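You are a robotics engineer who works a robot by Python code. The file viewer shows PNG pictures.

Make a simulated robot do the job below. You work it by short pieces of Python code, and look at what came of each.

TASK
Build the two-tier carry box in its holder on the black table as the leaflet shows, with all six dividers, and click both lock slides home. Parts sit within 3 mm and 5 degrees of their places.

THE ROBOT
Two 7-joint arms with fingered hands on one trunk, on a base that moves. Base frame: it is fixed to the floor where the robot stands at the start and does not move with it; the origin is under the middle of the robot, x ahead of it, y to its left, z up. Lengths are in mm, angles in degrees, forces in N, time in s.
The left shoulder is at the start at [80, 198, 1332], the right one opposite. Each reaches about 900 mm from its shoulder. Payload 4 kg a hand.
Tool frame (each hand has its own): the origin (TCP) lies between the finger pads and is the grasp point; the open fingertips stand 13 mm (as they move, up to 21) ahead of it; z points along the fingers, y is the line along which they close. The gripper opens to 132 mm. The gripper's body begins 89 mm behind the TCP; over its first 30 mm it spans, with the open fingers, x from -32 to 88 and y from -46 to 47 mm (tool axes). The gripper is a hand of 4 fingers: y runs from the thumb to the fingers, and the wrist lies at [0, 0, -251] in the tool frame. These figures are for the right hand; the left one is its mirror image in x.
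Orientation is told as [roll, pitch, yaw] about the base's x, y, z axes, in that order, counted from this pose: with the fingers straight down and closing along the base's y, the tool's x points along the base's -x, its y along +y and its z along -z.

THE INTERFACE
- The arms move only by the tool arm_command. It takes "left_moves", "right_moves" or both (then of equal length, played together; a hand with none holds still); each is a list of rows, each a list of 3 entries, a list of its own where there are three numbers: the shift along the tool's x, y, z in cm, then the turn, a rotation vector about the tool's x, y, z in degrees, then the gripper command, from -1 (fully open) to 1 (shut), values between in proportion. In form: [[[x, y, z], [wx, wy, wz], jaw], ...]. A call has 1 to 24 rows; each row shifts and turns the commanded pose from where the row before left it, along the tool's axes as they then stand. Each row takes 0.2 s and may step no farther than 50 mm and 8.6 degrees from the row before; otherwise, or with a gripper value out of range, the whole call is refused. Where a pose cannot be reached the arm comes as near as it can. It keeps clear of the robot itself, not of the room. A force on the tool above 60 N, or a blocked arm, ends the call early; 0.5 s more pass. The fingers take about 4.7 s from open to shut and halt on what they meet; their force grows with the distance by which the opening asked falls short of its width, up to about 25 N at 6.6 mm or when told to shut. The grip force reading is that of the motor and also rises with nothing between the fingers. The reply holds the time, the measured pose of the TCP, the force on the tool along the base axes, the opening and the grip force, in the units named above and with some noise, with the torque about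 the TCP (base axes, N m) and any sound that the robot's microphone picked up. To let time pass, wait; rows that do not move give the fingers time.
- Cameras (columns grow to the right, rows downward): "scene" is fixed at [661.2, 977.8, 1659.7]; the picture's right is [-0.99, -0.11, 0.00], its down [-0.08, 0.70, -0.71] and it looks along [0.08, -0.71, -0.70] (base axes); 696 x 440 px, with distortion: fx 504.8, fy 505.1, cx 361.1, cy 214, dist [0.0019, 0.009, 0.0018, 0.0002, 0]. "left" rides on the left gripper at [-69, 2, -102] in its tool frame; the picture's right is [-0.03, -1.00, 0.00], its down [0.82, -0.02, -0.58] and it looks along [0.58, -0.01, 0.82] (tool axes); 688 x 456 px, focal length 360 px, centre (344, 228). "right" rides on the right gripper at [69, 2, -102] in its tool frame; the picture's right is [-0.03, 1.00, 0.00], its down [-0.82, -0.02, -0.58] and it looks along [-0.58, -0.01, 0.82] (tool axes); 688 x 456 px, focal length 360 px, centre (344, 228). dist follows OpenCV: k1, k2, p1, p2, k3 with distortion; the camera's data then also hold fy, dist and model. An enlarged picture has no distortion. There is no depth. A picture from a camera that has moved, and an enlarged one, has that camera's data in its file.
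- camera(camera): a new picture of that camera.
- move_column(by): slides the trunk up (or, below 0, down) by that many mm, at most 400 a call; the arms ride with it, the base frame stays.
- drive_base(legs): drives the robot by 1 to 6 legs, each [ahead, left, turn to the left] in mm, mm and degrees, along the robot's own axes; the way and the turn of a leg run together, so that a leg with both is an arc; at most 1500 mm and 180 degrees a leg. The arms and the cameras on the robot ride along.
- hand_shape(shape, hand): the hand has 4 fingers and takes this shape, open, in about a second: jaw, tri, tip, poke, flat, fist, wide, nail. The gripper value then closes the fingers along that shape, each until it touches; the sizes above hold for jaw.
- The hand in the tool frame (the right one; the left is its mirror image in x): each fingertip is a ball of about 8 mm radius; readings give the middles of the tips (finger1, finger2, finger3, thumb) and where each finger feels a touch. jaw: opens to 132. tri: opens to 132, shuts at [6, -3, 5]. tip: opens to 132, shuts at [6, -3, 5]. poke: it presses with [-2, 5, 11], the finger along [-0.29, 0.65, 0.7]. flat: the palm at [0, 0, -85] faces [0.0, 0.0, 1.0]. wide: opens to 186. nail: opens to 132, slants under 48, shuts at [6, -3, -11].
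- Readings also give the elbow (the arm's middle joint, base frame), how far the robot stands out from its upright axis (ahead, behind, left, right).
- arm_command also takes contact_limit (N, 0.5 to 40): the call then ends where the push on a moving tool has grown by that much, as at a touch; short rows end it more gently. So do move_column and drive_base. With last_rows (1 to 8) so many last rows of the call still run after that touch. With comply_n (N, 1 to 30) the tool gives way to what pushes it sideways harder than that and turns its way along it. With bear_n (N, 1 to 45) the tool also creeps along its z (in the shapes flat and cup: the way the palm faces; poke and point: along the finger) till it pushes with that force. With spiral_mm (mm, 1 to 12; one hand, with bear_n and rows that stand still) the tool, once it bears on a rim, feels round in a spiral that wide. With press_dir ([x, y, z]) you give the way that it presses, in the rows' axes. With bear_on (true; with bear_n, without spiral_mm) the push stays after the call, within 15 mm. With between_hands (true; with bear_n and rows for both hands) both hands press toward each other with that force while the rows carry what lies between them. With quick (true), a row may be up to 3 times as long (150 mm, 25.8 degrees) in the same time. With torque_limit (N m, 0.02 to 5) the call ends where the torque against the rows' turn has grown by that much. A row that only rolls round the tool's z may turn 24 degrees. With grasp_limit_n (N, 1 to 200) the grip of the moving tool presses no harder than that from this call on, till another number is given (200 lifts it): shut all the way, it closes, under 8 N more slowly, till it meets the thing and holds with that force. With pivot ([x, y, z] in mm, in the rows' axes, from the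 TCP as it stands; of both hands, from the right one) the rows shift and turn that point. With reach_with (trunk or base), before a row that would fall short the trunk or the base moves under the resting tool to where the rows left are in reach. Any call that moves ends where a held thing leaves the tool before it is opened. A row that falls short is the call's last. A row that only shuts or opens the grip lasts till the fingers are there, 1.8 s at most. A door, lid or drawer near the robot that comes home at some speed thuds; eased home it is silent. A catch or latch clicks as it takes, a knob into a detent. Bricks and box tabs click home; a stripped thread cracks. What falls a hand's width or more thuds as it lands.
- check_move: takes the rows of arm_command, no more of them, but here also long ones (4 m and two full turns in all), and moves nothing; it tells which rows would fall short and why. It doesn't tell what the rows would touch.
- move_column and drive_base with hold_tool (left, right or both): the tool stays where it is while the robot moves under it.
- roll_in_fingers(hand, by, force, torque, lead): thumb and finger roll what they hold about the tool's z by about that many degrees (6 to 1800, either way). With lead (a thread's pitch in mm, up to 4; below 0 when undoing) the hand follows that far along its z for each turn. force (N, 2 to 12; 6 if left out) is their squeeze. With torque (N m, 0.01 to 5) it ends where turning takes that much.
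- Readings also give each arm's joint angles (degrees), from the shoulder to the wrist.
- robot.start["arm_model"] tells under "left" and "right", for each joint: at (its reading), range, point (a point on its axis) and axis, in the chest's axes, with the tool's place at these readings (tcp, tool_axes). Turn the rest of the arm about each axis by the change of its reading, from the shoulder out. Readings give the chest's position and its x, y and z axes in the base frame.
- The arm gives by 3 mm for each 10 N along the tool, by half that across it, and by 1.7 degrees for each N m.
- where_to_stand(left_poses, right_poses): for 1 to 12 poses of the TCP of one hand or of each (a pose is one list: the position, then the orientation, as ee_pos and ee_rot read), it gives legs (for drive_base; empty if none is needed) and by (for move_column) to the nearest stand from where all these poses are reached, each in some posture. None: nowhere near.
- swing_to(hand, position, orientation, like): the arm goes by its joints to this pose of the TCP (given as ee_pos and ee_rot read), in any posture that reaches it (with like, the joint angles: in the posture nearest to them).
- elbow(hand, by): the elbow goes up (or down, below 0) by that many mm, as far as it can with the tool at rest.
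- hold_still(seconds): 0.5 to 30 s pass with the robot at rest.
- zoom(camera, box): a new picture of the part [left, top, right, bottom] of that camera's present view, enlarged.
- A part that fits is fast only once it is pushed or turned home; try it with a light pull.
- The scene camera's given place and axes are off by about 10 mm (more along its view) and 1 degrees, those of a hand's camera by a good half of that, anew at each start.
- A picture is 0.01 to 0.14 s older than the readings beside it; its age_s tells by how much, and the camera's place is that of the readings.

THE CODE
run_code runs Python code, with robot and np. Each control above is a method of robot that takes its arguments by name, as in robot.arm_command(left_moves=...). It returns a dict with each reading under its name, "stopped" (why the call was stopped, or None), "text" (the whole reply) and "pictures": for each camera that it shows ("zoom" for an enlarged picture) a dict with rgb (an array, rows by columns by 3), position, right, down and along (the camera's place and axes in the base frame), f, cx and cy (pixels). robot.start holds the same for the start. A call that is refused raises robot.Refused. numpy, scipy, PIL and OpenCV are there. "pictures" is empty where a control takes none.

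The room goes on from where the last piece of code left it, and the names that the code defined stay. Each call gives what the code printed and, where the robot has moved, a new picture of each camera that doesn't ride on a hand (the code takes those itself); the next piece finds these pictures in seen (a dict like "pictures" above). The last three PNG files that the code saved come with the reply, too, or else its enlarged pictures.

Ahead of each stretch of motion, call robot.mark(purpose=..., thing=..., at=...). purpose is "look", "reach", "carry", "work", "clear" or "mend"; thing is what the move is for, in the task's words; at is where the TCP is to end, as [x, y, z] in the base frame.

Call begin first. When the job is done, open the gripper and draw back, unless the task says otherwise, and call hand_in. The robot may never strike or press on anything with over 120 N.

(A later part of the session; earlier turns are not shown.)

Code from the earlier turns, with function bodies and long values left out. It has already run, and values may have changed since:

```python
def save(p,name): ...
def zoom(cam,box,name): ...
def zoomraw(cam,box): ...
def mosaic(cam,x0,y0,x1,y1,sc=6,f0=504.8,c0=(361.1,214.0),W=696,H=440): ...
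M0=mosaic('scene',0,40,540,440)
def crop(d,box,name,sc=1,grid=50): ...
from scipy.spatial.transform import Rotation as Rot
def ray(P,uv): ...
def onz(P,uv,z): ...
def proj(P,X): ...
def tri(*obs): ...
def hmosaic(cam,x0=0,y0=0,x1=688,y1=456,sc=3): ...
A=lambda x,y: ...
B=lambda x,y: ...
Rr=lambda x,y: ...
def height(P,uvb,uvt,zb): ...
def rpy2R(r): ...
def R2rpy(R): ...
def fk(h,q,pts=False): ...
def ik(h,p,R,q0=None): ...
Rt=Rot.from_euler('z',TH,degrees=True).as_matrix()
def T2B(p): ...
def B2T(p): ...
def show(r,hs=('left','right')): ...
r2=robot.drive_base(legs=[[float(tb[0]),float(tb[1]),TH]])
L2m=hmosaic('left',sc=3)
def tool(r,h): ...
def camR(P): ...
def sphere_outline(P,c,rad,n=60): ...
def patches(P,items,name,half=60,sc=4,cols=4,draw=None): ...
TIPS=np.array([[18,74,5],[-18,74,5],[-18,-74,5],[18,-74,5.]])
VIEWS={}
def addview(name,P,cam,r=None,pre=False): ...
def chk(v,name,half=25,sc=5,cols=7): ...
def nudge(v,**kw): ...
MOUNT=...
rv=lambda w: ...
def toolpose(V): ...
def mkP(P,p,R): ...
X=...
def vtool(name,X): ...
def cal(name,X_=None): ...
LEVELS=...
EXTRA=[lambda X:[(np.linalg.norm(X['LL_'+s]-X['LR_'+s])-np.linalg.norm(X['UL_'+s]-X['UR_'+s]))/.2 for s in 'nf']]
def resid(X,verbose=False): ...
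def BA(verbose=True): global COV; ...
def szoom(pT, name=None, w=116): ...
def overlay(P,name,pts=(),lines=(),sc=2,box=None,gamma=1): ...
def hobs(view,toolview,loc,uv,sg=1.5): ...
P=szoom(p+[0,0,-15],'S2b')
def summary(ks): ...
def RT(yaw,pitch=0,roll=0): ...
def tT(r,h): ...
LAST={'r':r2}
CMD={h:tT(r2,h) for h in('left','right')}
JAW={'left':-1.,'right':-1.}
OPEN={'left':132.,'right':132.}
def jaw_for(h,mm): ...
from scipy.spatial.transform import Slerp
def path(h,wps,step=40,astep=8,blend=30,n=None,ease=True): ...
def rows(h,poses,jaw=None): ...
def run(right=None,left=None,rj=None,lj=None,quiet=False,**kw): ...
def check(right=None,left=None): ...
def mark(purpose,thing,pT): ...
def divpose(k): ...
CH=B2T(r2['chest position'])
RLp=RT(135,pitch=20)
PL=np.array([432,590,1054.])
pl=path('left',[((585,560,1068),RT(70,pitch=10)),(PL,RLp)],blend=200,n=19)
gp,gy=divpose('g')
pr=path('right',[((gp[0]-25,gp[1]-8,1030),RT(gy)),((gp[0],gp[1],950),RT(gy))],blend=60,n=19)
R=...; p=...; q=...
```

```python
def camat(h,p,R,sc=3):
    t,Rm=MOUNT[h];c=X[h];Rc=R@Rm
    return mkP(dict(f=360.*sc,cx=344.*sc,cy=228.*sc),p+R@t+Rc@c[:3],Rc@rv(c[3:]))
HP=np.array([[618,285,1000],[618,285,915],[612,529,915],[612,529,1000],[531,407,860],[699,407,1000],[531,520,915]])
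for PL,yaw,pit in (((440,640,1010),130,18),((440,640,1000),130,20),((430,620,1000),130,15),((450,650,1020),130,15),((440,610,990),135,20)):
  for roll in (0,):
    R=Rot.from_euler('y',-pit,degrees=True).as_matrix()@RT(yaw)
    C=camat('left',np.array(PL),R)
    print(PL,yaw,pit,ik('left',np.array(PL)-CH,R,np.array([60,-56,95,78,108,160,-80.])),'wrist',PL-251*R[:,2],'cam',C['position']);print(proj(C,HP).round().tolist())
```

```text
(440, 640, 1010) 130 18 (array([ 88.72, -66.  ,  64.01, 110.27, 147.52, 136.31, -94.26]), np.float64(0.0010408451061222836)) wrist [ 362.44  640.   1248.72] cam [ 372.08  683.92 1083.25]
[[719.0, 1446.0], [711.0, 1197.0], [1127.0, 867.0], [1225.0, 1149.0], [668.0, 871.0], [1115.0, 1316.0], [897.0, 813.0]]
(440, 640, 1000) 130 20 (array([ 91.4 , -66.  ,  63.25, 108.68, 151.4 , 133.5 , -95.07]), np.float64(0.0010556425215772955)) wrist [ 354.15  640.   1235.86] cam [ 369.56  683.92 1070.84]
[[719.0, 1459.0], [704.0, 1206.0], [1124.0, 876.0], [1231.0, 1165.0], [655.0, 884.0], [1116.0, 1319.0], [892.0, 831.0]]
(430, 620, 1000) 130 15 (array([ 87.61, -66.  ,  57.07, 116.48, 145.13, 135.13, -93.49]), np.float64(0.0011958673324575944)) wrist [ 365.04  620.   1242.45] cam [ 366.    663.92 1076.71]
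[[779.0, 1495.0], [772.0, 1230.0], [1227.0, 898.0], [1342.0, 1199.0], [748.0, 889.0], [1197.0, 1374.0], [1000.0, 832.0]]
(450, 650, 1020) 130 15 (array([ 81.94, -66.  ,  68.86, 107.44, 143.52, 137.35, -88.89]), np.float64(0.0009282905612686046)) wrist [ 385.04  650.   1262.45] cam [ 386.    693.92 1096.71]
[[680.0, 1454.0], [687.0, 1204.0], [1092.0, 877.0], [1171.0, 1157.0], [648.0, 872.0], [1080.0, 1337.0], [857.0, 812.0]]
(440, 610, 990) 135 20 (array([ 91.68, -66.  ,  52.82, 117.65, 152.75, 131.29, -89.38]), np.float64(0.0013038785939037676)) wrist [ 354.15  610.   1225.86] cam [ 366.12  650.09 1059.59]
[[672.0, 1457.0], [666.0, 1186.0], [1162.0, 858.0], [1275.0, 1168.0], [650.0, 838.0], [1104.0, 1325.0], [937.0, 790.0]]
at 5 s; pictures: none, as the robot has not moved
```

```python
for W,yaw,pit in (((350,660,1250),112,30),((350,660,1255),108,34),((350,640,1245),110,35)):
    R=Rot.from_euler('y',-pit,degrees=True).as_matrix()@RT(yaw);PL=np.array(W)+251*R[:,2]
    C=camat('left',PL,R)
    print(PL,yaw,pit,ik('left',PL-CH,R,np.array([60,-56,95,78,108,160,-80.])),'cam',C['position']);print(proj(C,HP).round().tolist())
    print('shadow',[onz(cal('M0'),proj(cal('M0'),PL+R@t),900) for t in ([18,82,5],[18,-82,5],[50,0,-100],[0,-50,-100],[0,-60,-250])])
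RLp=Rot.from_euler('y',-30,degrees=True).as_matrix()@RT(108);PL=np.array([340,660,1245])+251*RLp[:,2]
Rmid=Slerp([0,1],Rot.from_matrix([CMD['left'][1],RLp]))(.5).as_matrix()
pl=path('left',[((615,580,1055),Rmid),(PL,RLp)],blend=200,n=17)
pr=path('right',[((gp[0]-25,gp[1]-8,1030),RT(gy)),((gp[0],gp[1],950),RT(gy))],blend=60,n=17)
q=np.array(r2['left_joint angles'])
for p,R in pl:
    q,e=ik('left',p-CH,R,q);print(p,q.round(),round(e,1))
check(pr,pl)
```

```text
[ 475.5   660.   1032.63] 112 30 (array([  92.48,  -65.99,   70.67,  102.96,  160.73,  135.36, -111.68]), np.float64(0.0009375624236056125)) cam [ 407.36  714.73 1097.97]
[[901.0, 1352.0], [824.0, 1148.0], [1045.0, 739.0], [1197.0, 965.0], [649.0, 889.0], [1203.0, 1129.0], [791.0, 774.0]]
shadow [array([417.11, 544.1 , 900.  ]), array([585.8 , 551.62, 900.  ]), array([449.23, 404.36, 900.  ]), array([485.06, 481.43, 900.  ]), array([373.36, 271.24, 900.  ])]
[ 490.36  660.   1046.91] 108 34 (array([  92.49,  -64.43,   69.12,  104.7 ,  164.  ,  137.01, -114.64]), np.float64(0.0010312959287372893)) cam [ 421.05  716.44 1109.51]
[[905.0, 1314.0], [815.0, 1125.0], [978.0, 695.0], [1140.0, 902.0], [604.0, 884.0], [1180.0, 1067.0], [719.0, 752.0]]
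shadow [array([434.48, 542.54, 900.  ]), array([608.39, 524.84, 900.  ]), array([457.76, 389.46, 900.  ]), array([499.15, 459.27, 900.  ]), array([370.46, 242.95, 900.  ])]
[ 493.97  640.   1039.39] 110 35 (array([  92.77,  -60.29,   56.71,  114.15,  164.  ,  138.8 , -113.1 ]), np.float64(0.0017177935774190516)) cam [ 421.97  695.62 1099.66]
[[883.0, 1307.0], [789.0, 1110.0], [979.0, 654.0], [1154.0, 872.0], [573.0, 852.0], [1175.0, 1051.0], [705.0, 705.0]]
shadow [array([440.82, 523.23, 900.  ]), array([609.73, 508.76, 900.  ]), array([462.14, 371.38, 900.  ]), array([499.8 , 442.21, 900.  ]), array([369.61, 228.59, 900.  ])]
[ 635.04  424.18 1079.  ] [  -7.  -56.   93.   81.  109.  161. -151.] 0.0
[ 632.37  444.96 1075.8 ] [  -1.  -56.   89.   87.  112.  161. -149.] 0.0
[ 629.7   465.73 1072.6 ] [   5.  -55.   84.   91.  114.  160. -146.] 0.0
[ 627.02  486.51 1069.4 ] [  11.  -54.   80.   95.  117.  159. -144.] 0.0
[ 624.1   507.12 1066.2 ] [  17.  -52.   76.   99.  120.  158. -142.] 0.0
[ 619.43  526.55 1062.97] [  23.  -51.   72.  102.  123.  158. -140.] 0.0
[ 612.75  544.63 1059.71] [  29.  -49.   68.  105.  126.  157. -137.] 0.0
[ 604.07  561.36 1056.43] [  35.  -48.   64.  108.  129.  156. -135.] 0.0
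[ 593.39  576.75 1053.12] [  42.  -47.   60.  111.  132.  155. -132.] 0.0
[ 580.71  590.79 1049.78] [  48.  -47.   56.  113.  136.  153. -130.] 0.0
[ 566.03  603.48 1046.41] [  55.  -47.   53.  116.  139.  152. -128.] 0.0
[ 549.34  614.83 1043.02] [  62.  -47.   51.  118.  142.  151. -126.] 0.0
[ 530.91  625.   1039.6 ] [  70.  -48.   49.  119.  144.  151. -126.] 0.0
[ 512.22  635.   1036.18] [  77.  -48.   48.  119.  146.  151. -126.] 0.0
[ 493.53  645.   1032.76] [  85.  -48.   47.  119.  148.  152. -127.] 0.0
[ 474.84  655.   1029.34] [  92.  -48.   47.  117.  148.  153. -127.] 0.0
[ 465.5   660.   1027.63] [  95.  -48.   47.  117.  149.  153. -127.] 0.0
left hand would fall short: row 4, 5, 6, 7, 8, 9, 10, 11, 12, 13, 14, 15, 16, 17 (row 4: the arm would meet the robot's body; short by 18.0 mm and 6.0 degrees; another posture of the arm reaches the last pose; with reach_with the robot looks for a place from which the rows are in reach)
left fingertips at the last pose, as now bent (base frame): [[540.0, 545.0, 986.0], [542.0, 510.0, 992.0], [671.0, 526.0, 1063.0], [669.0, 562.0, 1057.0]]
right fingertips at the last pose, as now bent (base frame): [[871.0, 59.0, 946.0], [906.0, 51.0, 946.0], [876.0, -94.0, 946.0], [841.0, -86.0, 946.0]]
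at 5 s; pictures: scene
```

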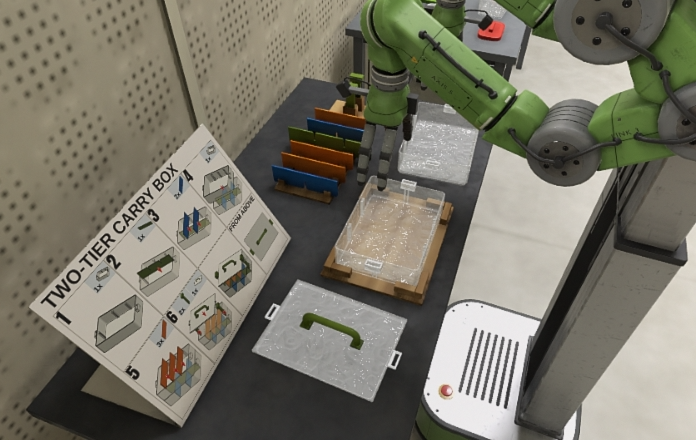

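```python
for W,mid,yaw,pit in (((350,745,1270),(660,660,1065),102,24),((350,770,1270),(680,680,1065),102,24),((350,720,1260),(660,650,1060),105,25)):
    RLp=Rot.from_euler('y',-pit,degrees=True).as_matrix()@RT(yaw);PL=np.array(W)+251*RLp[:,2]
    C=camat('left',PL,RLp);print(PL,'cam',C['position'],proj(C,HP).round().tolist())
    Rmid=Slerp([0,1],Rot.from_matrix([CMD['left'][1],RLp]))(.5).as_matrix()
    pl=path('left',[(mid,Rmid),(PL,RLp)],blend=200,n=17)
    check(pr,pl)
```

```text
[ 452.09  745.   1040.7 ] cam [ 400.21  803.48 1116.84] [[1089.0, 1437.0], [1014.0, 1249.0], [1152.0, 915.0], [1283.0, 1124.0], [846.0, 1041.0], [1340.0, 1241.0], [940.0, 971.0]]
left hand would fall short: row 3, 4, 5, 6, 7, 8, 9, 10, 11, 12, 13, 14, 15, 16, 17 (row 3: the arm would meet the robot's body; short by 13.0 mm and 3.0 degrees; another posture of the arm reaches the last pose; with reach_with the robot looks for a place from which the rows are in reach)
left fingertips at the last pose, as now bent (base frame): [[545.0, 640.0, 1006.0], [543.0, 604.0, 1009.0], [679.0, 604.0, 1068.0], [680.0, 639.0, 1065.0]]
right fingertips at the last pose, as now bent (base frame): [[871.0, 59.0, 946.0], [906.0, 51.0, 946.0], [876.0, -94.0, 946.0], [841.0, -86.0, 946.0]]
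[ 452.09  770.   1040.7 ] cam [ 400.21  828.48 1116.84] [[1074.0, 1459.0], [1003.0, 1273.0], [1132.0, 960.0], [1254.0, 1168.0], [838.0, 1075.0], [1317.0, 1271.0], [926.0, 1018.0]]
left hand would fall short: row 3, 4, 5, 6, 7, 8, 9, 10, 11, 12, 13, 14, 15, 16, 17 (row 3: the arm would meet the robot's body; short by 15.0 mm and 3.0 degrees; another posture of the arm reaches the last pose; with reach_with the robot looks for a place from which the rows are in reach)
left fingertips at the last pose, as now bent (base frame): [[550.0, 664.0, 1006.0], [549.0, 628.0, 1009.0], [684.0, 628.0, 1068.0], [686.0, 664.0, 1065.0]]
right fingertips at the last pose, as now bent (base frame): [[871.0, 59.0, 946.0], [906.0, 51.0, 946.0], [876.0, -94.0, 946.0], [841.0, -86.0, 946.0]]
[ 456.08  720.   1032.52] cam [ 400.12  777.54 1106.45] [[1044.0, 1432.0], [969.0, 1236.0], [1134.0, 885.0], [1272.0, 1103.0], [802.0, 1014.0], [1313.0, 1230.0], [911.0, 937.0]]
left hand would fall short: row 3, 4, 5, 6, 7, 8, 9, 10, 11, 12, 13, 14, 15, 16, 17 (row 3: the arm would meet the robot's body; short by 10.0 mm and 2.0 degrees; another posture of the arm reaches the last pose; with reach_with the robot looks for a place from which the rows are in reach)
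left fingertips at the last pose, as now bent (base frame): [[542.0, 611.0, 997.0], [542.0, 575.0, 1001.0], [677.0, 582.0, 1061.0], [677.0, 618.0, 1057.0]]
right fingertips at the last pose, as now bent (base frame): [[871.0, 59.0, 946.0], [906.0, 51.0, 946.0], [876.0, -94.0, 946.0], [841.0, -86.0, 946.0]]
at 5 s; pictures: scene
```

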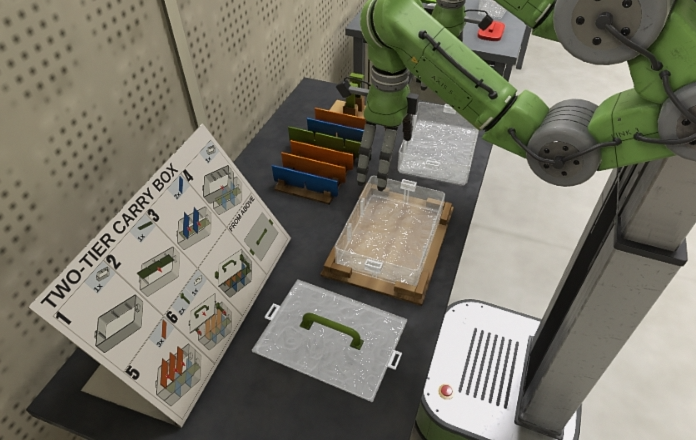

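```python
def chk_txt(right=None,left=None):
    a={}
    if right: a['right_moves']=rows('right',right)
    if left: a['left_moves']=rows('left',left)
    return [l for l in robot.check_move(**a)['text'].split('\n') if 'fingertips' not in l]
for W,yaw,pit in (((350,745,1240),102,24),((350,700,1220),106,27),((350,800,1240),102,24)):
    RLp=Rot.from_euler('y',-pit,degrees=True).as_matrix()@RT(yaw);PL=np.array(W)+251*RLp[:,2]
    sl=Slerp([0,1],Rot.from_matrix([CMD['left'][1],RLp]))
    for m1,m2 in (((720,470,1020),(640,720,1000)),((670,470,990),(600,700,985)),((760,470,1040),(680,760,1020))):
        pl=path('left',[(m1,sl(.2).as_matrix()),(m2,sl(.65).as_matrix()),(PL,RLp)],blend=200,n=20)
        print(PL,m1,chk_txt(left=pl))
```

```text
[ 452.09  745.   1010.7 ] (720, 470, 1020) ['every row is in reach']
[ 452.09  745.   1010.7 ] (670, 470, 990) ['every row is in reach']
[ 452.09  745.   1010.7 ] (760, 470, 1040) ['every row is in reach']
[463.95 700.   996.36] (720, 470, 1020) ['every row is in reach']
[463.95 700.   996.36] (670, 470, 990) ['every row is in reach']
[463.95 700.   996.36] (760, 470, 1040) ['every row is in reach']
[ 452.09  800.   1010.7 ] (720, 470, 1020) ['every row is in reach']
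[ 452.09  800.   1010.7 ] (670, 470, 990) ['every row is in reach']
[ 452.09  800.   1010.7 ] (760, 470, 1040) ['every row is in reach']
at 5 s; pictures: scene
```

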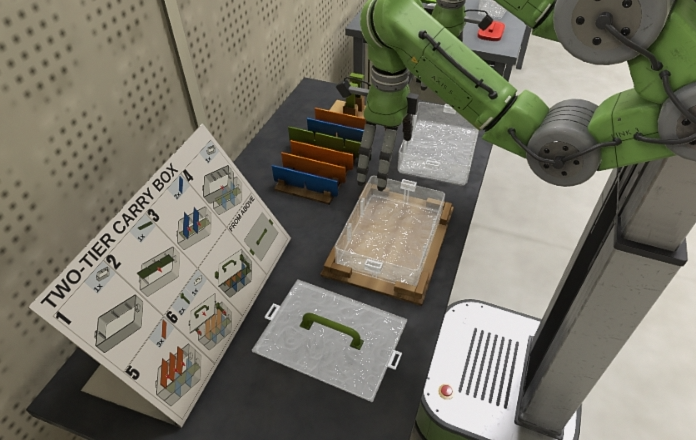

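```python
for W,yaw,pit,ro in (((345,710,1230),106,27,0),((345,720,1230),106,27,8),((345,740,1230),106,27,12),((340,700,1230),108,30,6)):
    RLp=Rot.from_euler('x',-ro,degrees=True).as_matrix()@Rot.from_euler('y',-pit,degrees=True).as_matrix()@RT(yaw);PL=np.array(W)+251*RLp[:,2]
    sl=Slerp([0,1],Rot.from_matrix([CMD['left'][1],RLp]))
    C=camat('left',PL,RLp);print(PL,'cam',C['position'],proj(C,HP).round().tolist())
    print('shadow',[onz(cal('M0'),proj(cal('M0'),PL+RLp@t),900).round() for t in ([18,-82,5],[0,-50,-100],[0,-60,-250])])
    pl=path('left',[((700,470,1020),sl(.2).as_matrix()),((620,690,1005),sl(.65).as_matrix()),(PL,RLp)],blend=200,n=18)
    print(chk_txt(left=pl))
```

```text
[ 458.95  710.   1006.36] cam [ 399.55  767.19 1077.84] [[1046.0, 1481.0], [962.0, 1272.0], [1149.0, 916.0], [1306.0, 1155.0], [789.0, 1051.0], [1328.0, 1267.0], [914.0, 980.0]]
shadow [array([561., 629., 900.]), array([469., 573., 900.]), array([373., 399., 900.])]
['every row is in reach']
[ 458.95  688.87 1008.53] cam [ 399.55  755.45 1071.36] [[1004.0, 1304.0], [936.0, 1112.0], [1152.0, 785.0], [1292.0, 1027.0], [780.0, 892.0], [1292.0, 1132.0], [913.0, 831.0]]
shadow [array([561., 607., 900.]), array([469., 566., 900.]), array([373., 428., 900.])]
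['every row is in reach']
[ 458.95  693.5  1011.24] cam [ 399.55  764.3  1069.28] [[975.0, 1232.0], [916.0, 1047.0], [1136.0, 747.0], [1259.0, 988.0], [769.0, 834.0], [1259.0, 1081.0], [900.0, 785.0]]
shadow [array([562., 614., 900.]), array([469., 582., 900.]), array([373., 470., 900.])]
['every row is in reach']
[ 465.5   677.28 1013.82] cam [ 400.72  740.44 1074.84] [[959.0, 1305.0], [884.0, 1111.0], [1102.0, 758.0], [1250.0, 995.0], [718.0, 884.0], [1248.0, 1113.0], [858.0, 806.0]]
shadow [array([569., 588., 900.]), array([470., 541., 900.]), array([360., 388., 900.])]
['every row is in reach']
at 5 s; pictures: scene
```

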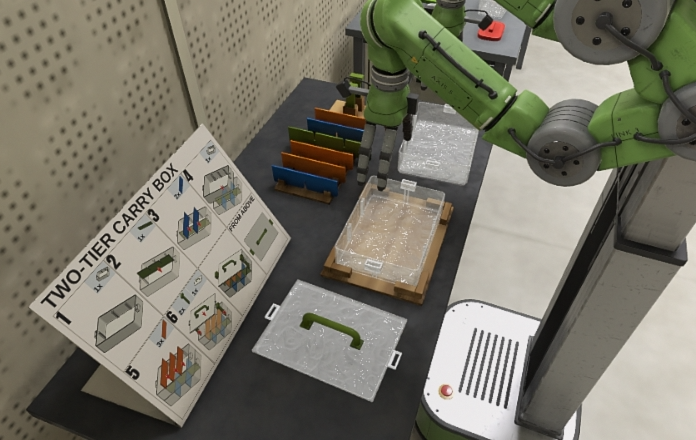

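```python
W,yaw,pit,ro=(335,715,1232),108,29,12
RLp=Rot.from_euler('x',-ro,degrees=True).as_matrix()@Rot.from_euler('y',-pit,degrees=True).as_matrix()@RT(yaw);PL=np.array(W)+251*RLp[:,2]
sl=Slerp([0,1],Rot.from_matrix([CMD['left'][1],RLp]))
pl=path('left',[((700,470,1020),sl(.2).as_matrix()),((620,680,1010),sl(.66).as_matrix()),(PL,RLp)],blend=200,n=18)
pr=path('right',[((gp[0]-25,gp[1]-8,1030),RT(gy)),((gp[0],gp[1],945),RT(gy))],blend=60,n=18)
t=chk_txt(pr,pl);print(t)
assert t==['every row is in reach']
mark('reach','green long divider',(gp[0],gp[1],896))
r3=run(pr,pl,rj=jaw_for('right',30))
print(r3['right_fingertips'])
addview('R3',hmosaic('right'),'right',r3);addview('L3',hmosaic('left'),'left',r3)
crop(VIEWS['R3']['P'],[0,0,2064,1368],'R3.png',grid=100);crop(VIEWS['L3']['P'],[0,0,2064,1368],'L3.png',grid=100)
for v in('R3','L3'):
    P=cal(v);print(v,{k:proj(P,X[k]).round().tolist() for k in X if len(X[k])==3 and k!='pin' and 0<proj(P,X[k])[0]<2064 and 0<proj(P,X[k])[1]<1368})
```

```text
['every row is in reach']
right err [-1.72 -1.66  0.3 ] [ 0.   -0.1   0.22]
left err [-1.99  2.67 -0.37] [-0.01 -0.17  0.03]
t 9.6 stopped None base [332.0, 189.7, -13.4] chest [331.4, 192.4, 1422.2]
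right T [853.53 182.86 945.3 ] rot [0.0, -0.1, -11.6] F [-0.3, -0.3, -0.1] M [-0.03, 0.0, 0.01] open 29.5 gf 0.0 q [-13.1, 15.0, 39.6, 42.9, 139.0, 120.2, 60.6]
left T [ 454.7   672.03 1016.9 ] rot [-24.5, 20.2, 93.4] F [0.1, 0.3, -0.6] M [0.01, 0.04, -0.01] open 131.7 gf 0.1 q [95.8, -56.0, 76.5, 85.2, 141.2, 159.9, -133.5]
{"left joints allow a turn about the tool's z of": [40.0, -300.0], "right joints allow a turn about the tool's z of": [110.0, -240.0]}
[[18.1, 22.9, 6.2], [-18.4, 22.7, 5.5], [-17.7, -23.3, 5.3], [17.8, -23.5, 4.6]]
R3 {'b1_f': [1880.0, 874.0], 'o1_f': [1598.0, 881.0], 'o2_f': [1317.0, 887.0], 'g_f': [1040.0, 1002.0], 'b2_f': [758.0, 900.0], 'o3_f': [480.0, 906.0]}
L3 {'tab_nr': [475.0, 1221.0], 'tab_fr': [1144.0, 1022.0], 'b1_f': [1379.0, 846.0], 'b1_n': [1176.0, 889.0], 'o1_f': [1330.0, 886.0], 'o1_n': [1132.0, 933.0], 'o2_f': [1287.0, 923.0], 'o2_n': [1093.0, 972.0], 'g_f': [1277.0, 948.0], 'g_n': [1017.0, 1019.0], 'b2_f': [1210.0, 987.0], 'b2_n': [1026.0, 1039.0], 'o3_f': [1177.0, 1015.0], 'o3_n': [997.0, 1068.0], 'UR_n': [683.0, 1225.0], 'UR_f': [731.0, 1208.0], 'UL_f': [813.0, 1071.0], 'UL_n': [750.0, 1089.0], 'LR_f': [919.0, 1001.0], 'LR_n': [858.0, 1016.0], 'LL_f': [1182.0, 667.0], 'LL_n': [1104.0, 672.0], 'rack_nr': [928.0, 1066.0], 'rack_fr': [1070.0, 1025.0]}
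at 10 s; pictures: scene
```

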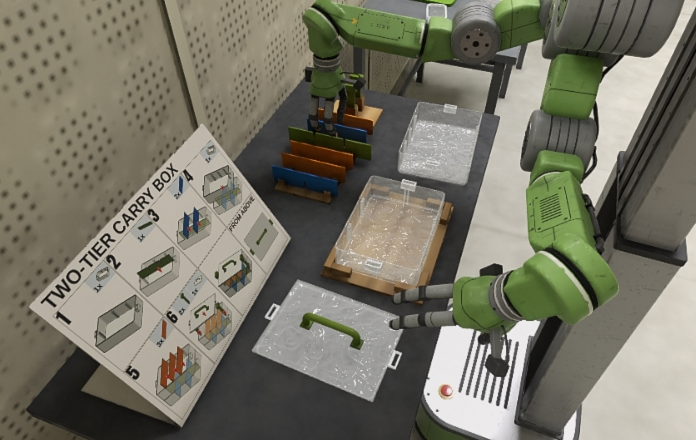

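View /workdir/runs/start0/R3.png

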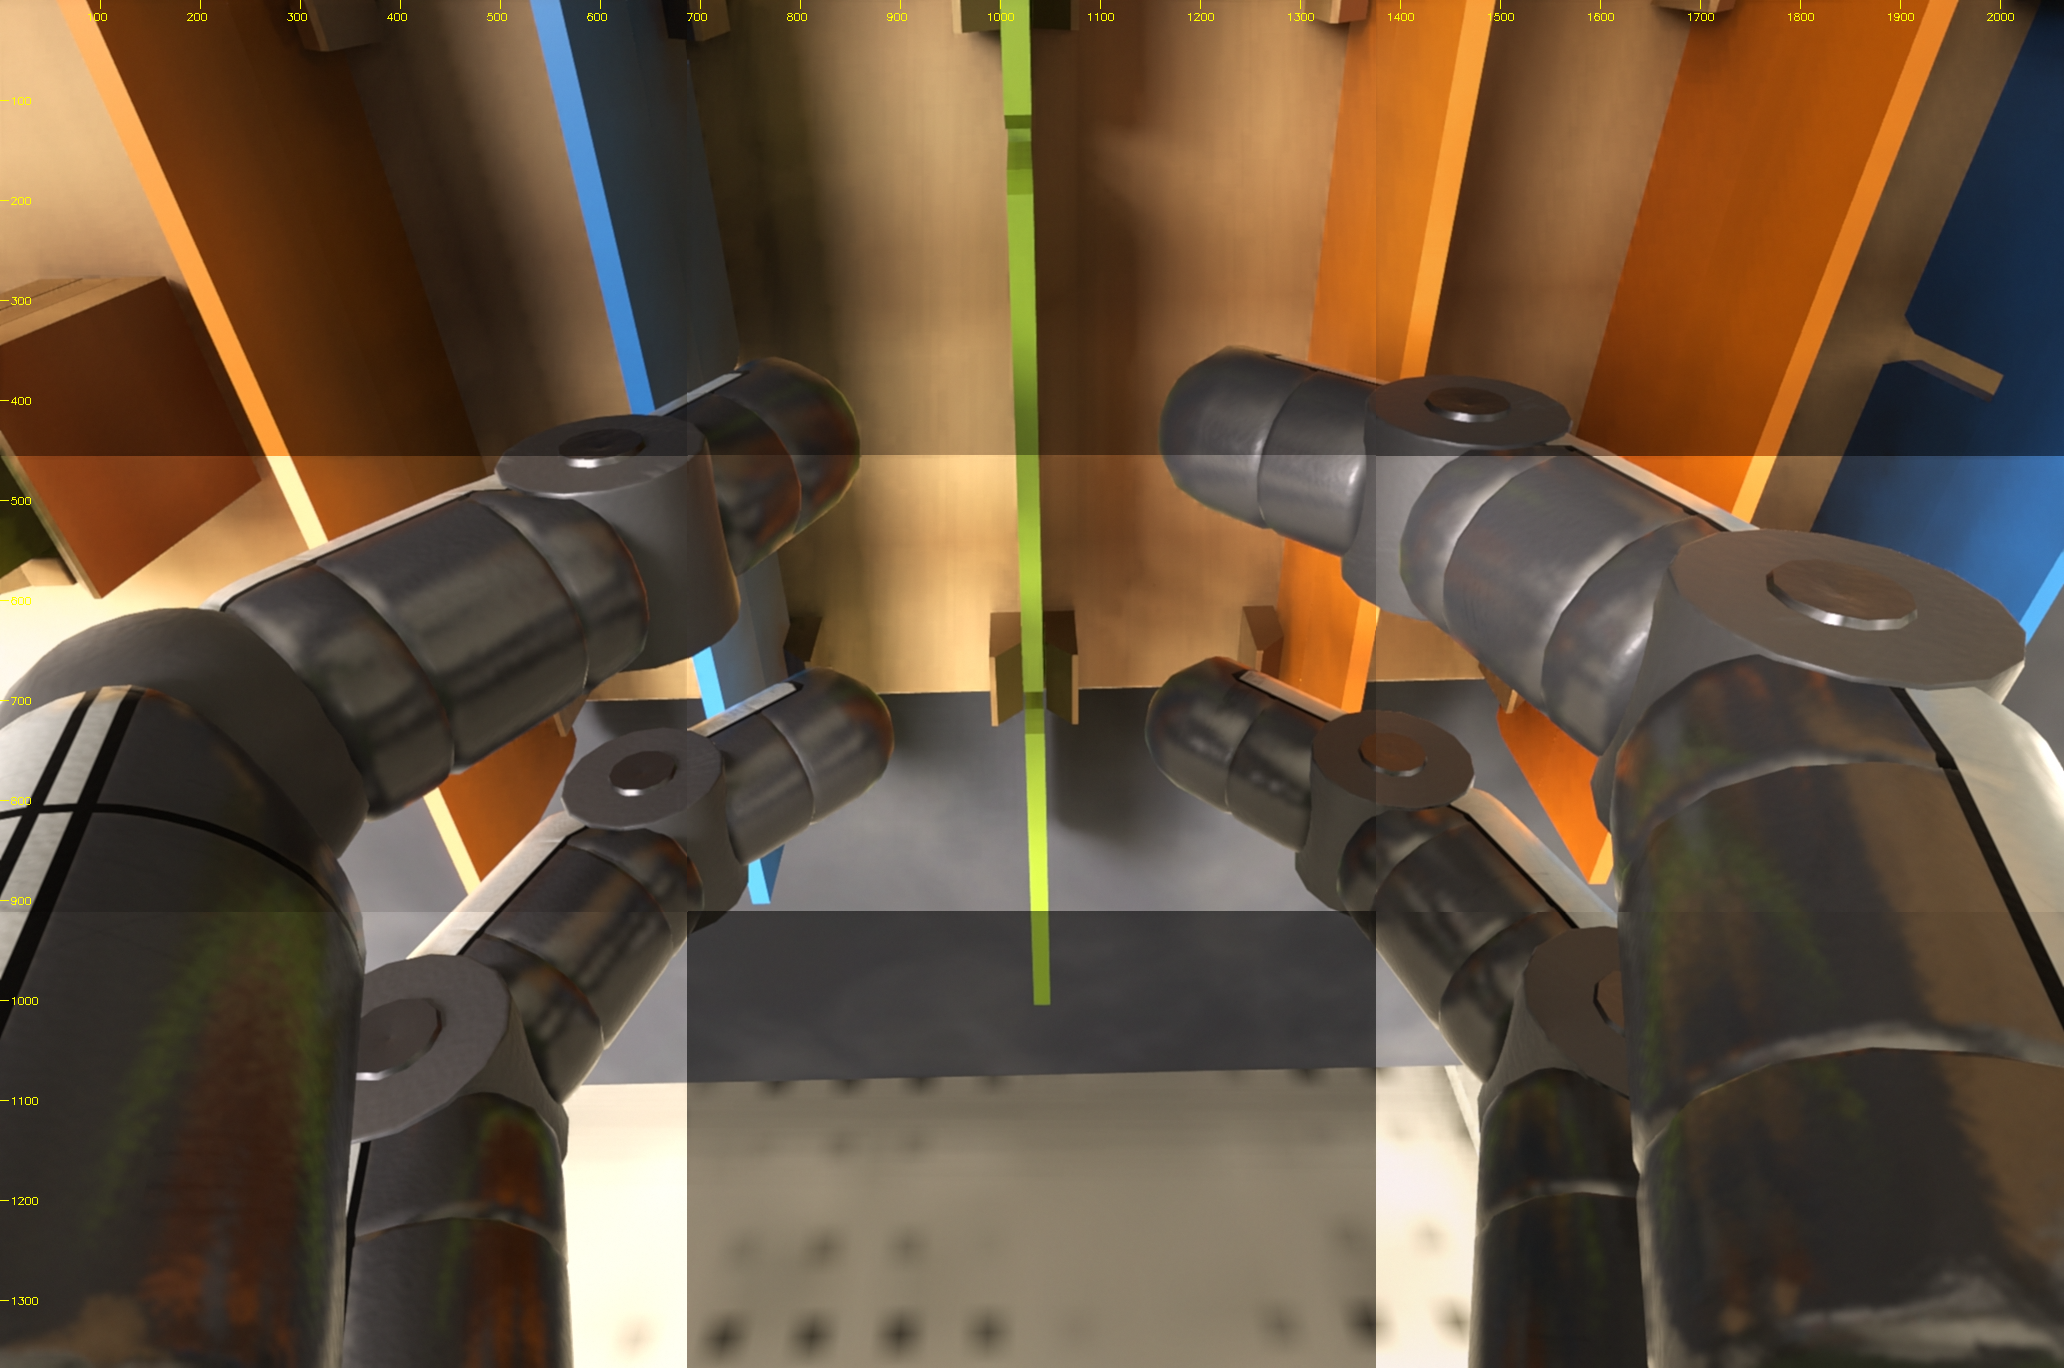

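View /workdir/runs/start0/L3.png

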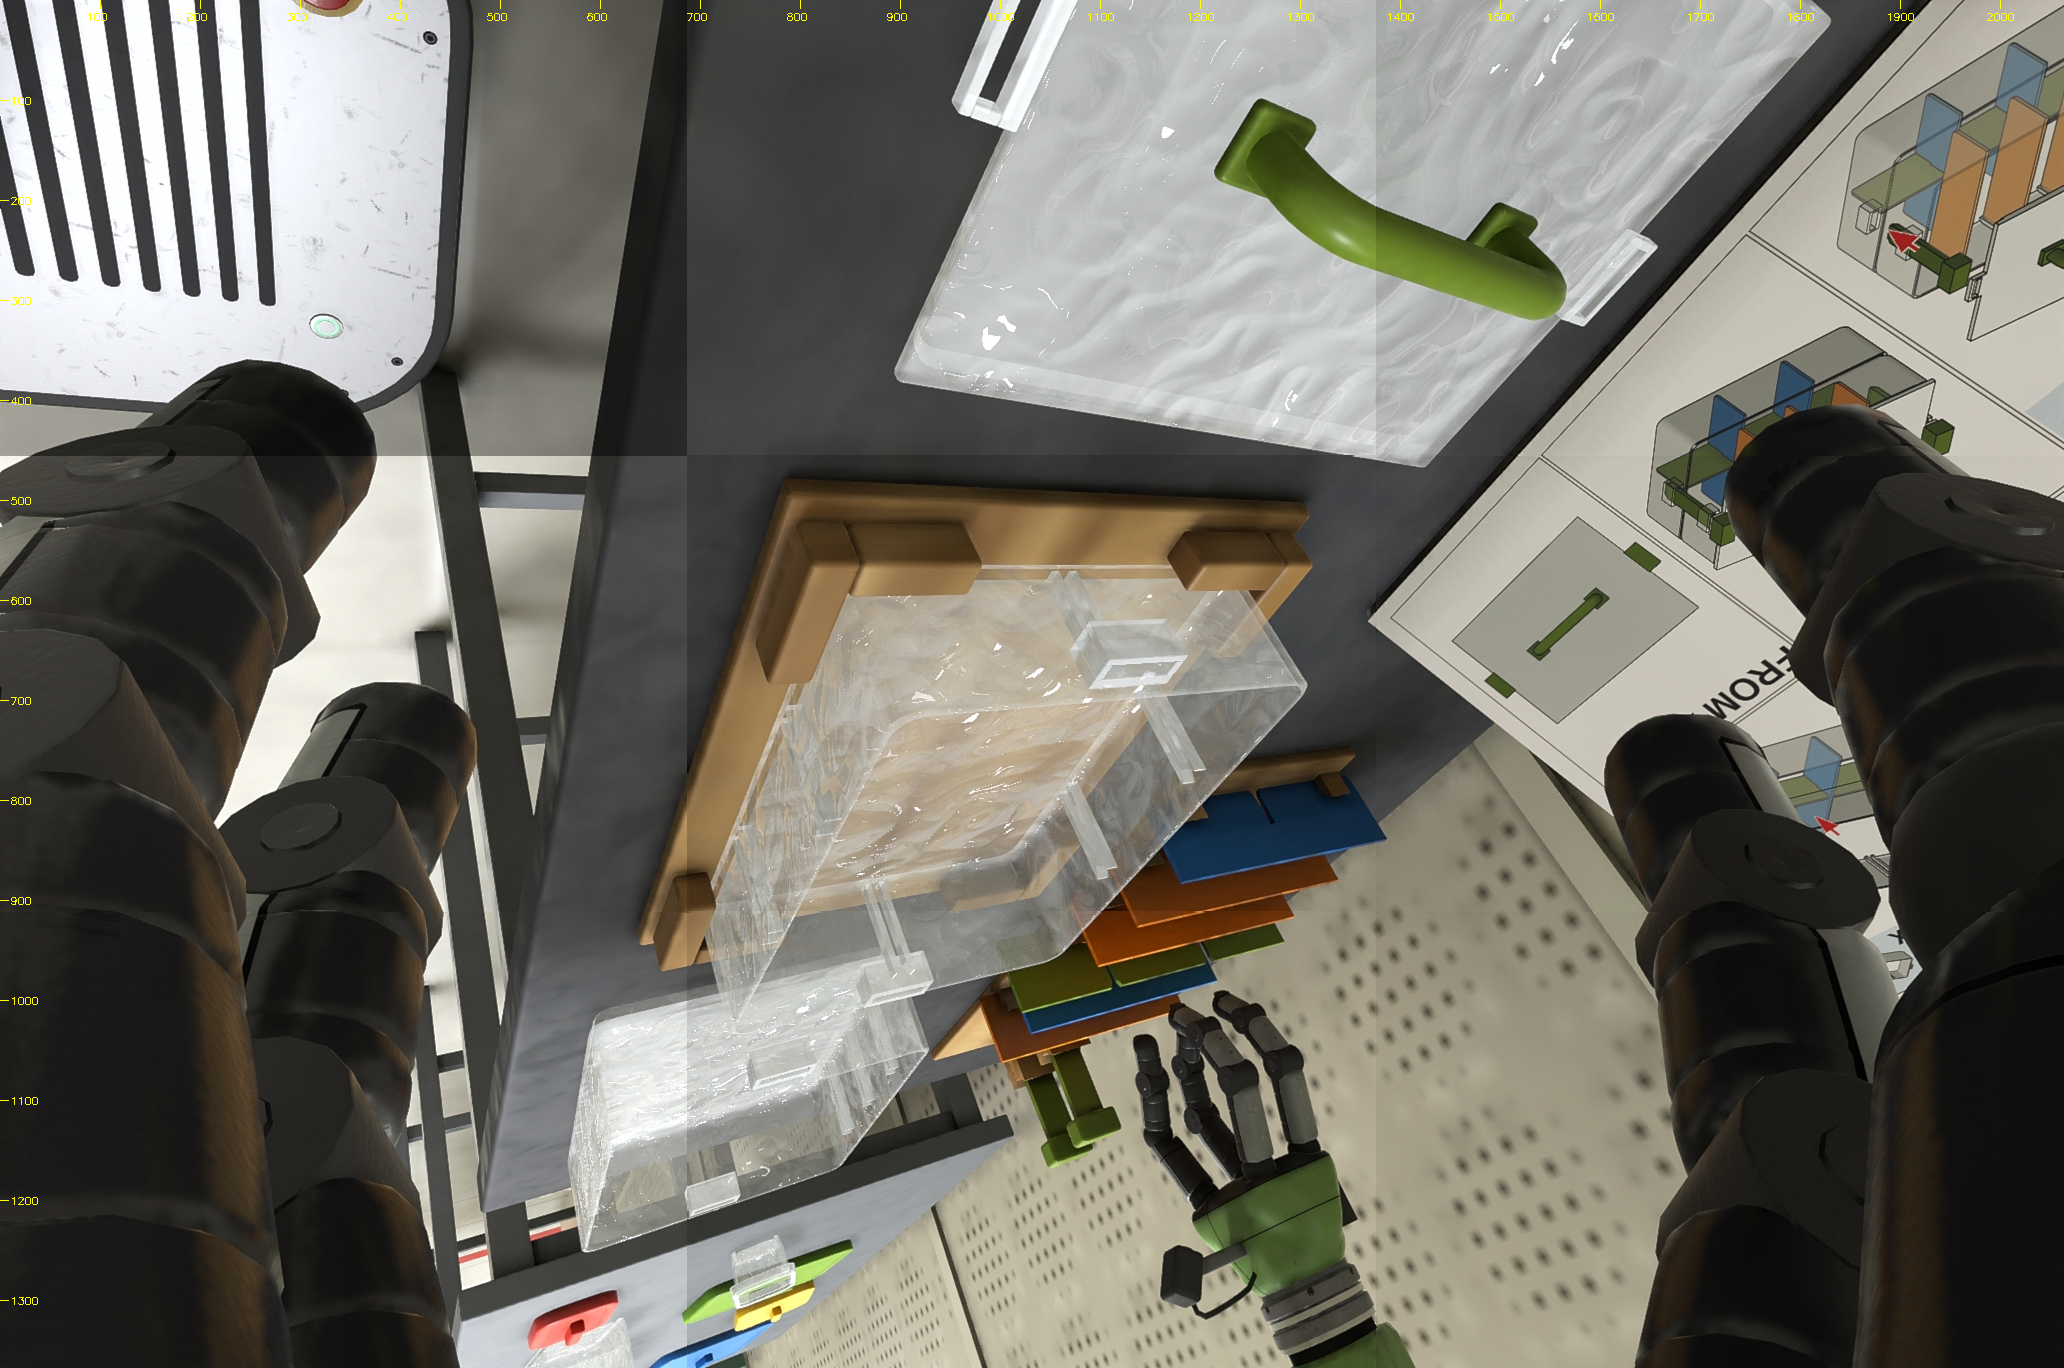

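```python
VIEWS['R3']['obs'].update({'g_f':(1042,1004.5),'b2_f':(761,903),'o1_f':(1598,883)})
VIEWS['L3']['obs'].update({'b1_f':(1385,839),'b1_n':(1182,882),'o1_f':(1337,879),'o1_n':(1138,925),'o2_f':(1293,915),'o2_n':(1099,964),'g_f':(1284,940),'g_n':(1024,1012),'b2_f':(1216,980),'b2_n':(1031,1032),'o3_n':(1003,1061),'LL_f':(1187,657),'LL_n':(1108,662),'LR_f':(924,992),'LR_n':(864,1008),'tab_nr':(482,1212),'UR_n':(689,1216),'UR_f':(737,1199),
 'dN_r':(952,110),'dF_r':(1584,325),'dF_l':(1657,247)})
VIEWS['M0']['obs'].update({'dN_r':B(1011,1176),'dN_l':B(971,1269),'dF_r':B(242,880),'dF_l':B(190,958)})
chk('L3','a.png');chk('R3','b.png');patches(M0,[(k,VIEWS['M0']['obs'][k]) for k in('dN_r','dN_l','dF_r','dF_l')],'c.png',25,5,7)
```

```text
at 10 s; pictures: a.png, b.png, c.png
```

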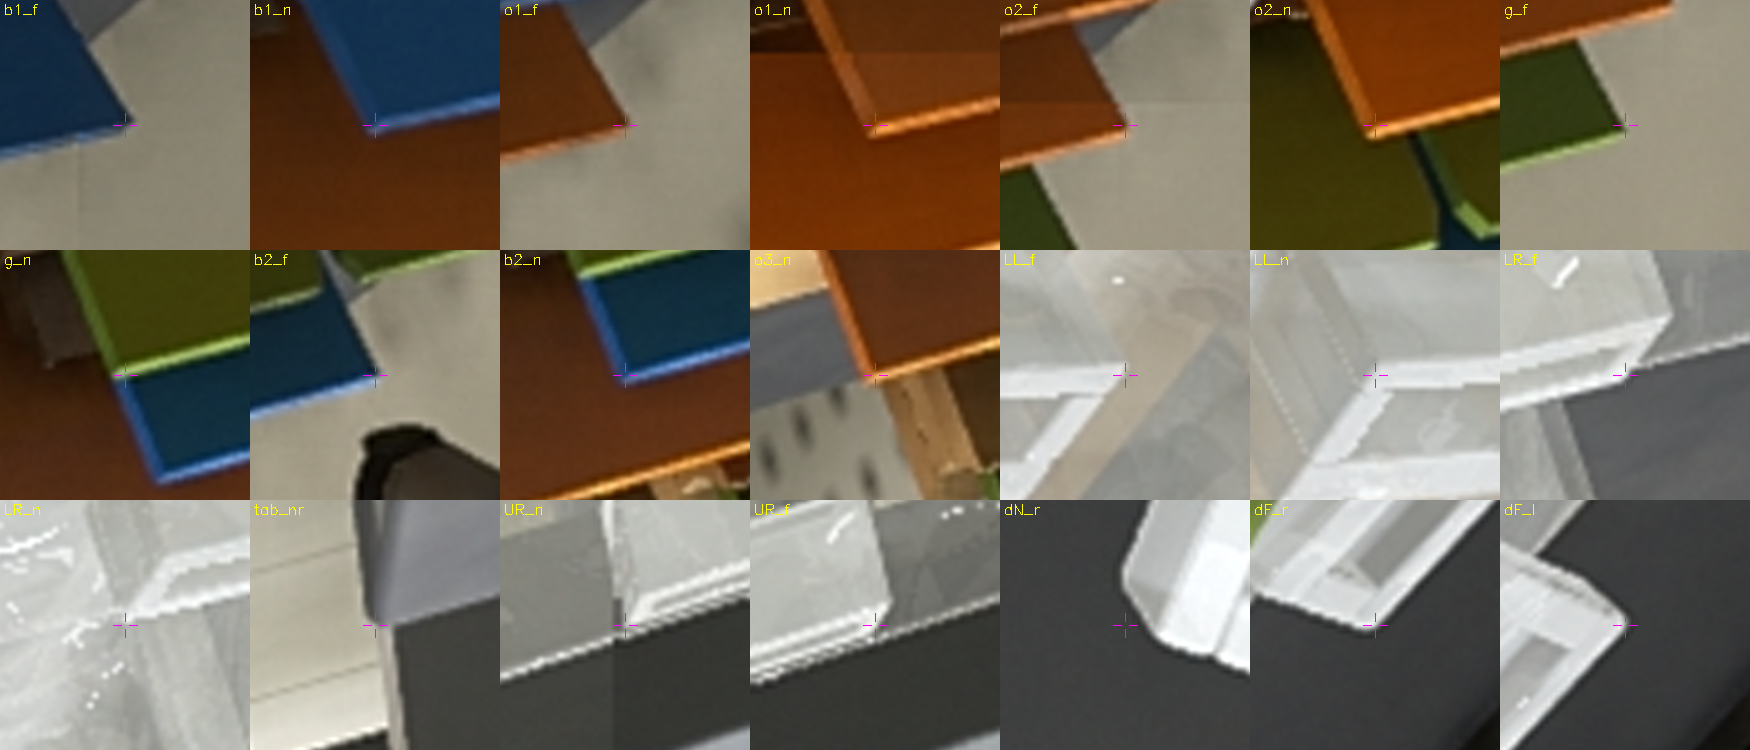

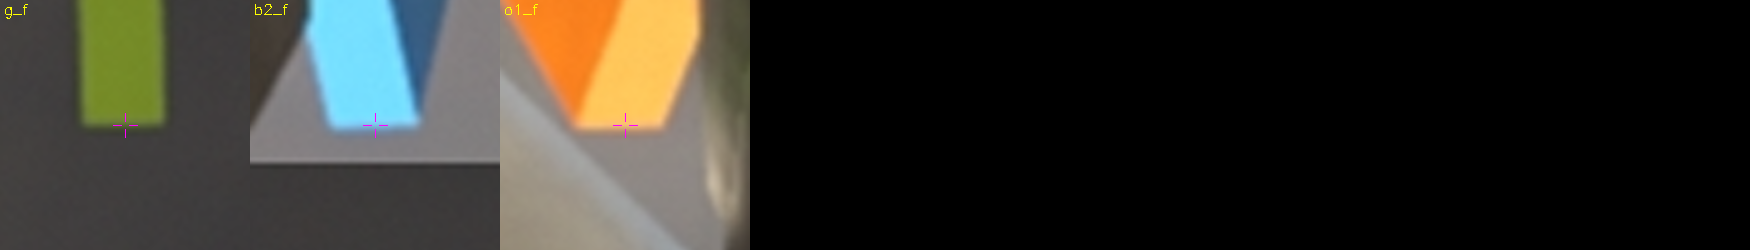

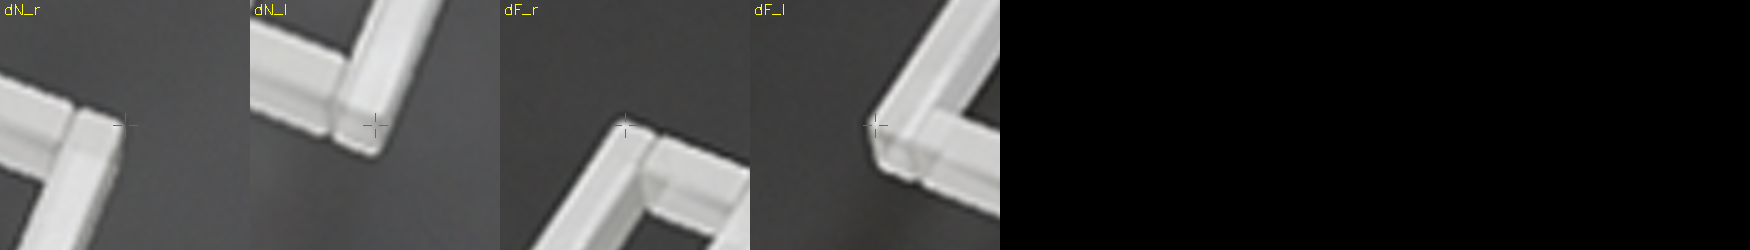

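```python
nudge('L3',b1_f=(1,0),b1_n=(-.6,1.2),o1_f=(.4,.4),o1_n=(-.2,1.6),o2_f=(0,.6),o2_n=(-1,1.6),g_f=(0,1),g_n=(-1,0),b2_f=(.6,0),b2_n=(0,.8),o3_n=(-.4,.6),LL_f=(.6,-2),LL_n=(0,-1.4),LR_n=(-.2,-1.4),UR_n=(0,.6),UR_f=(0,-.6),dN_r=(7,4),dF_r=(-1,1.2),dF_l=(1,-.4))
nudge('R3',g_f=(-.4,0),b2_f=(0,.4),o1_f=(-1.2,.6));nudge('M0',dN_r=(.4,-.6),dN_l=(2,-1.5),dF_r=(-.4,-1),dF_l=(-1.6,-.6))
LEVELS.append((['dN_r','dN_l','dF_r','dF_l'],.1))
BA()
def boxpose(a,b,c,d):
    # a,b one loop; c,d the other. returns centre, yaw of the short axis
    A_=(X[a]+X[b])/2;B_=(X[c]+X[d])/2;e=B_-A_
    return (A_+B_)/2,np.degrees(np.arctan2(e[1],e[0]))-90,np.linalg.norm(e)
LC,LY,_=boxpose('LR_n','LR_f','LL_n','LL_f');print(LC,LY,_)
UC,UY,_=boxpose('UR_n','UR_f','UL_n','UL_f');print(UC,UY,_)
print(boxpose('dN_r','dN_l','dF_r','dF_l'))
Rz=lambda a:Rot.from_euler('z',a,degrees=True).as_matrix()
def BX(p): return np.array(p,float)@Rz(LY).T+[LC[0],LC[1],0]
def iBX(p): return (np.array(p,float)-[LC[0],LC[1],0])@Rz(LY)
crop(L2m,[480,200,780,440],'a.png',sc=5,grid=20);crop(L2m,[860,490,1260,660],'b.png',sc=4.5,grid=20);crop(L2m,[1380,200,1680,440],'c.png',sc=5,grid=20)
```

```text
M0 rms 0.42 {}
R0 rms 0.52 {}
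R1 rms 0.58 {}
R2 rms 1.40 {'pin0': array([0.3, 2.7]), 'pin1': array([ 1.6, -3.3]), 'pin2': array([-5.7, -1.7]), 'pin3': array([3.4, 1.9])}
L2 rms 2.05 {'pin1': array([-1.2, -2.6]), 'pin2': array([ 3.6, -4.5]), 'pin3': array([-3.4,  3.6])}
R3 rms 0.10 {}
L3 rms 0.47 {}
cost 57.88314432872442 148
scene [-4.46 -3.39 -0.82 -0.88 -0.58 -1.18] +- [1.8  1.55 1.95 0.07 0.08 0.07]
right [0.71 4.11 9.84 0.07 0.4  0.32] +- [0.33 0.52 0.77 0.08 0.11 0.08]
left [-0.82  0.03 13.16 -0.19 -0.24 -0.22] +- [0.33 0.56 0.74 0.11 0.11 0.08]
pre [-0.65  1.52  0.06 -0.01 -0.   -0.07] +- [1.12 1.43 0.45 0.05 0.04 0.1 ]
pin [  8.91  69.64 -17.57] +- [0.34 0.32 0.7 ]
Loff [ 0.27  0.29  0.19 -0.02 -0.09 -0.06] +- [0.66 0.73 0.57 0.08 0.08 0.09]
tab_nr [ 480.33 -143.35  849.28] +- [0.96 0.98 1.24]
tab_fr [1077.92 -128.54  849.24] +- [1.86 1.46 1.28]
b1_f [933.87 337.11 905.51] +- [0.82 0.77 0.84]
b1_n [771.34 332.41 905.49] +- [0.68 0.73 0.84]
o1_f [935.13 287.02 905.49] +- [0.63 0.56 0.82]
o1_n [772.8  282.34 905.49] +- [0.68 0.73 0.84]
o2_f [936.42 237.01 905.47] +- [0.73 0.58 0.84]
o2_n [773.67 232.68 905.48] +- [0.57 0.49 0.82]
g_f [967.86 187.7  905.49] +- [0.75 0.5  0.84]
g_n [744.91 182.03 905.46] +- [0.56 0.46 0.83]
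b2_f [939.07 136.88 905.5 ] +- [0.71 0.51 0.84]
b2_n [776.15 132.85 905.55] +- [0.59 0.46 0.83]
o3_f [940.2   86.86 905.52] +- [0.8  0.59 0.84]
o3_n [777.62  83.03 905.47] +- [0.62 0.48 0.83]
UR_n [590.66 -51.26 912.4 ] +- [0.62 0.61 0.84]
UR_f [622.58 -48.87 912.36] +- [0.61 0.59 0.84]
UL_f [602.68 207.74 912.39] +- [0.54 0.46 0.83]
UL_n [570.32 205.19 912.39] +- [0.67 0.57 0.84]
LR_f [634.57 280.56 913.88] +- [0.52 0.51 0.81]
LR_n [602.79 279.63 913.83] +- [0.53 0.52 0.81]
LL_f [628.27 537.76 913.84] +- [0.69 0.75 0.81]
LL_n [596.49 536.82 913.82] +- [0.71 0.76 0.81]
rack_nr [792.88 -41.48 857.29] +- [1.1  0.83 1.12]
rack_fr [931.38 -38.25 857.34] +- [1.47 1.38 1.15]
v_R0 [ 0.18 -0.05  0.25  0.01 -0.02 -0.  ] +- [0.37 0.34 0.35 0.06 0.05 0.06]
v_R1 [-0.18  0.06 -0.21 -0.01  0.03 -0.  ] +- [0.37 0.34 0.36 0.05 0.05 0.05]
v_R2 [-0.08 -0.08 -0.08 -0.01 -0.01  0.01] +- [0.35 0.35 0.32 0.05 0.05 0.05]
v_L2 [ 0.1   0.28 -0.36 -0.01 -0.02  0.01] +- [0.35 0.35 0.34 0.06 0.06 0.05]
dN_r [511.45 659.06 860.89] +- [0.85 0.92 0.97]
dN_l [512.65 690.8  860.89] +- [0.92 0.99 0.97]
dF_r [769.42 648.98 860.89] +- [0.92 0.88 0.96]
dF_l [771.   680.72 860.88] +- [0.94 0.9  0.96]
v_R3 [ 0.03  0.02  0.01  0.01 -0.   -0.01] +- [0.36 0.35 0.34 0.06 0.06 0.06]
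v_L3 [-0.06 -0.23  0.39 -0.   -0.01 -0.03] +- [0.37 0.37 0.35 0.06 0.06 0.06]
[615.53 408.69 913.84] 1.4032042076730846 257.2760091141357
[596.56  78.2  912.38] 4.485049408889665 257.3130124683513
(array([641.13, 669.89, 860.89]), np.float64(-92.23459444927187), np.float64(258.3584504016195))
at 10 s; pictures: a.png, b.png, c.png
```

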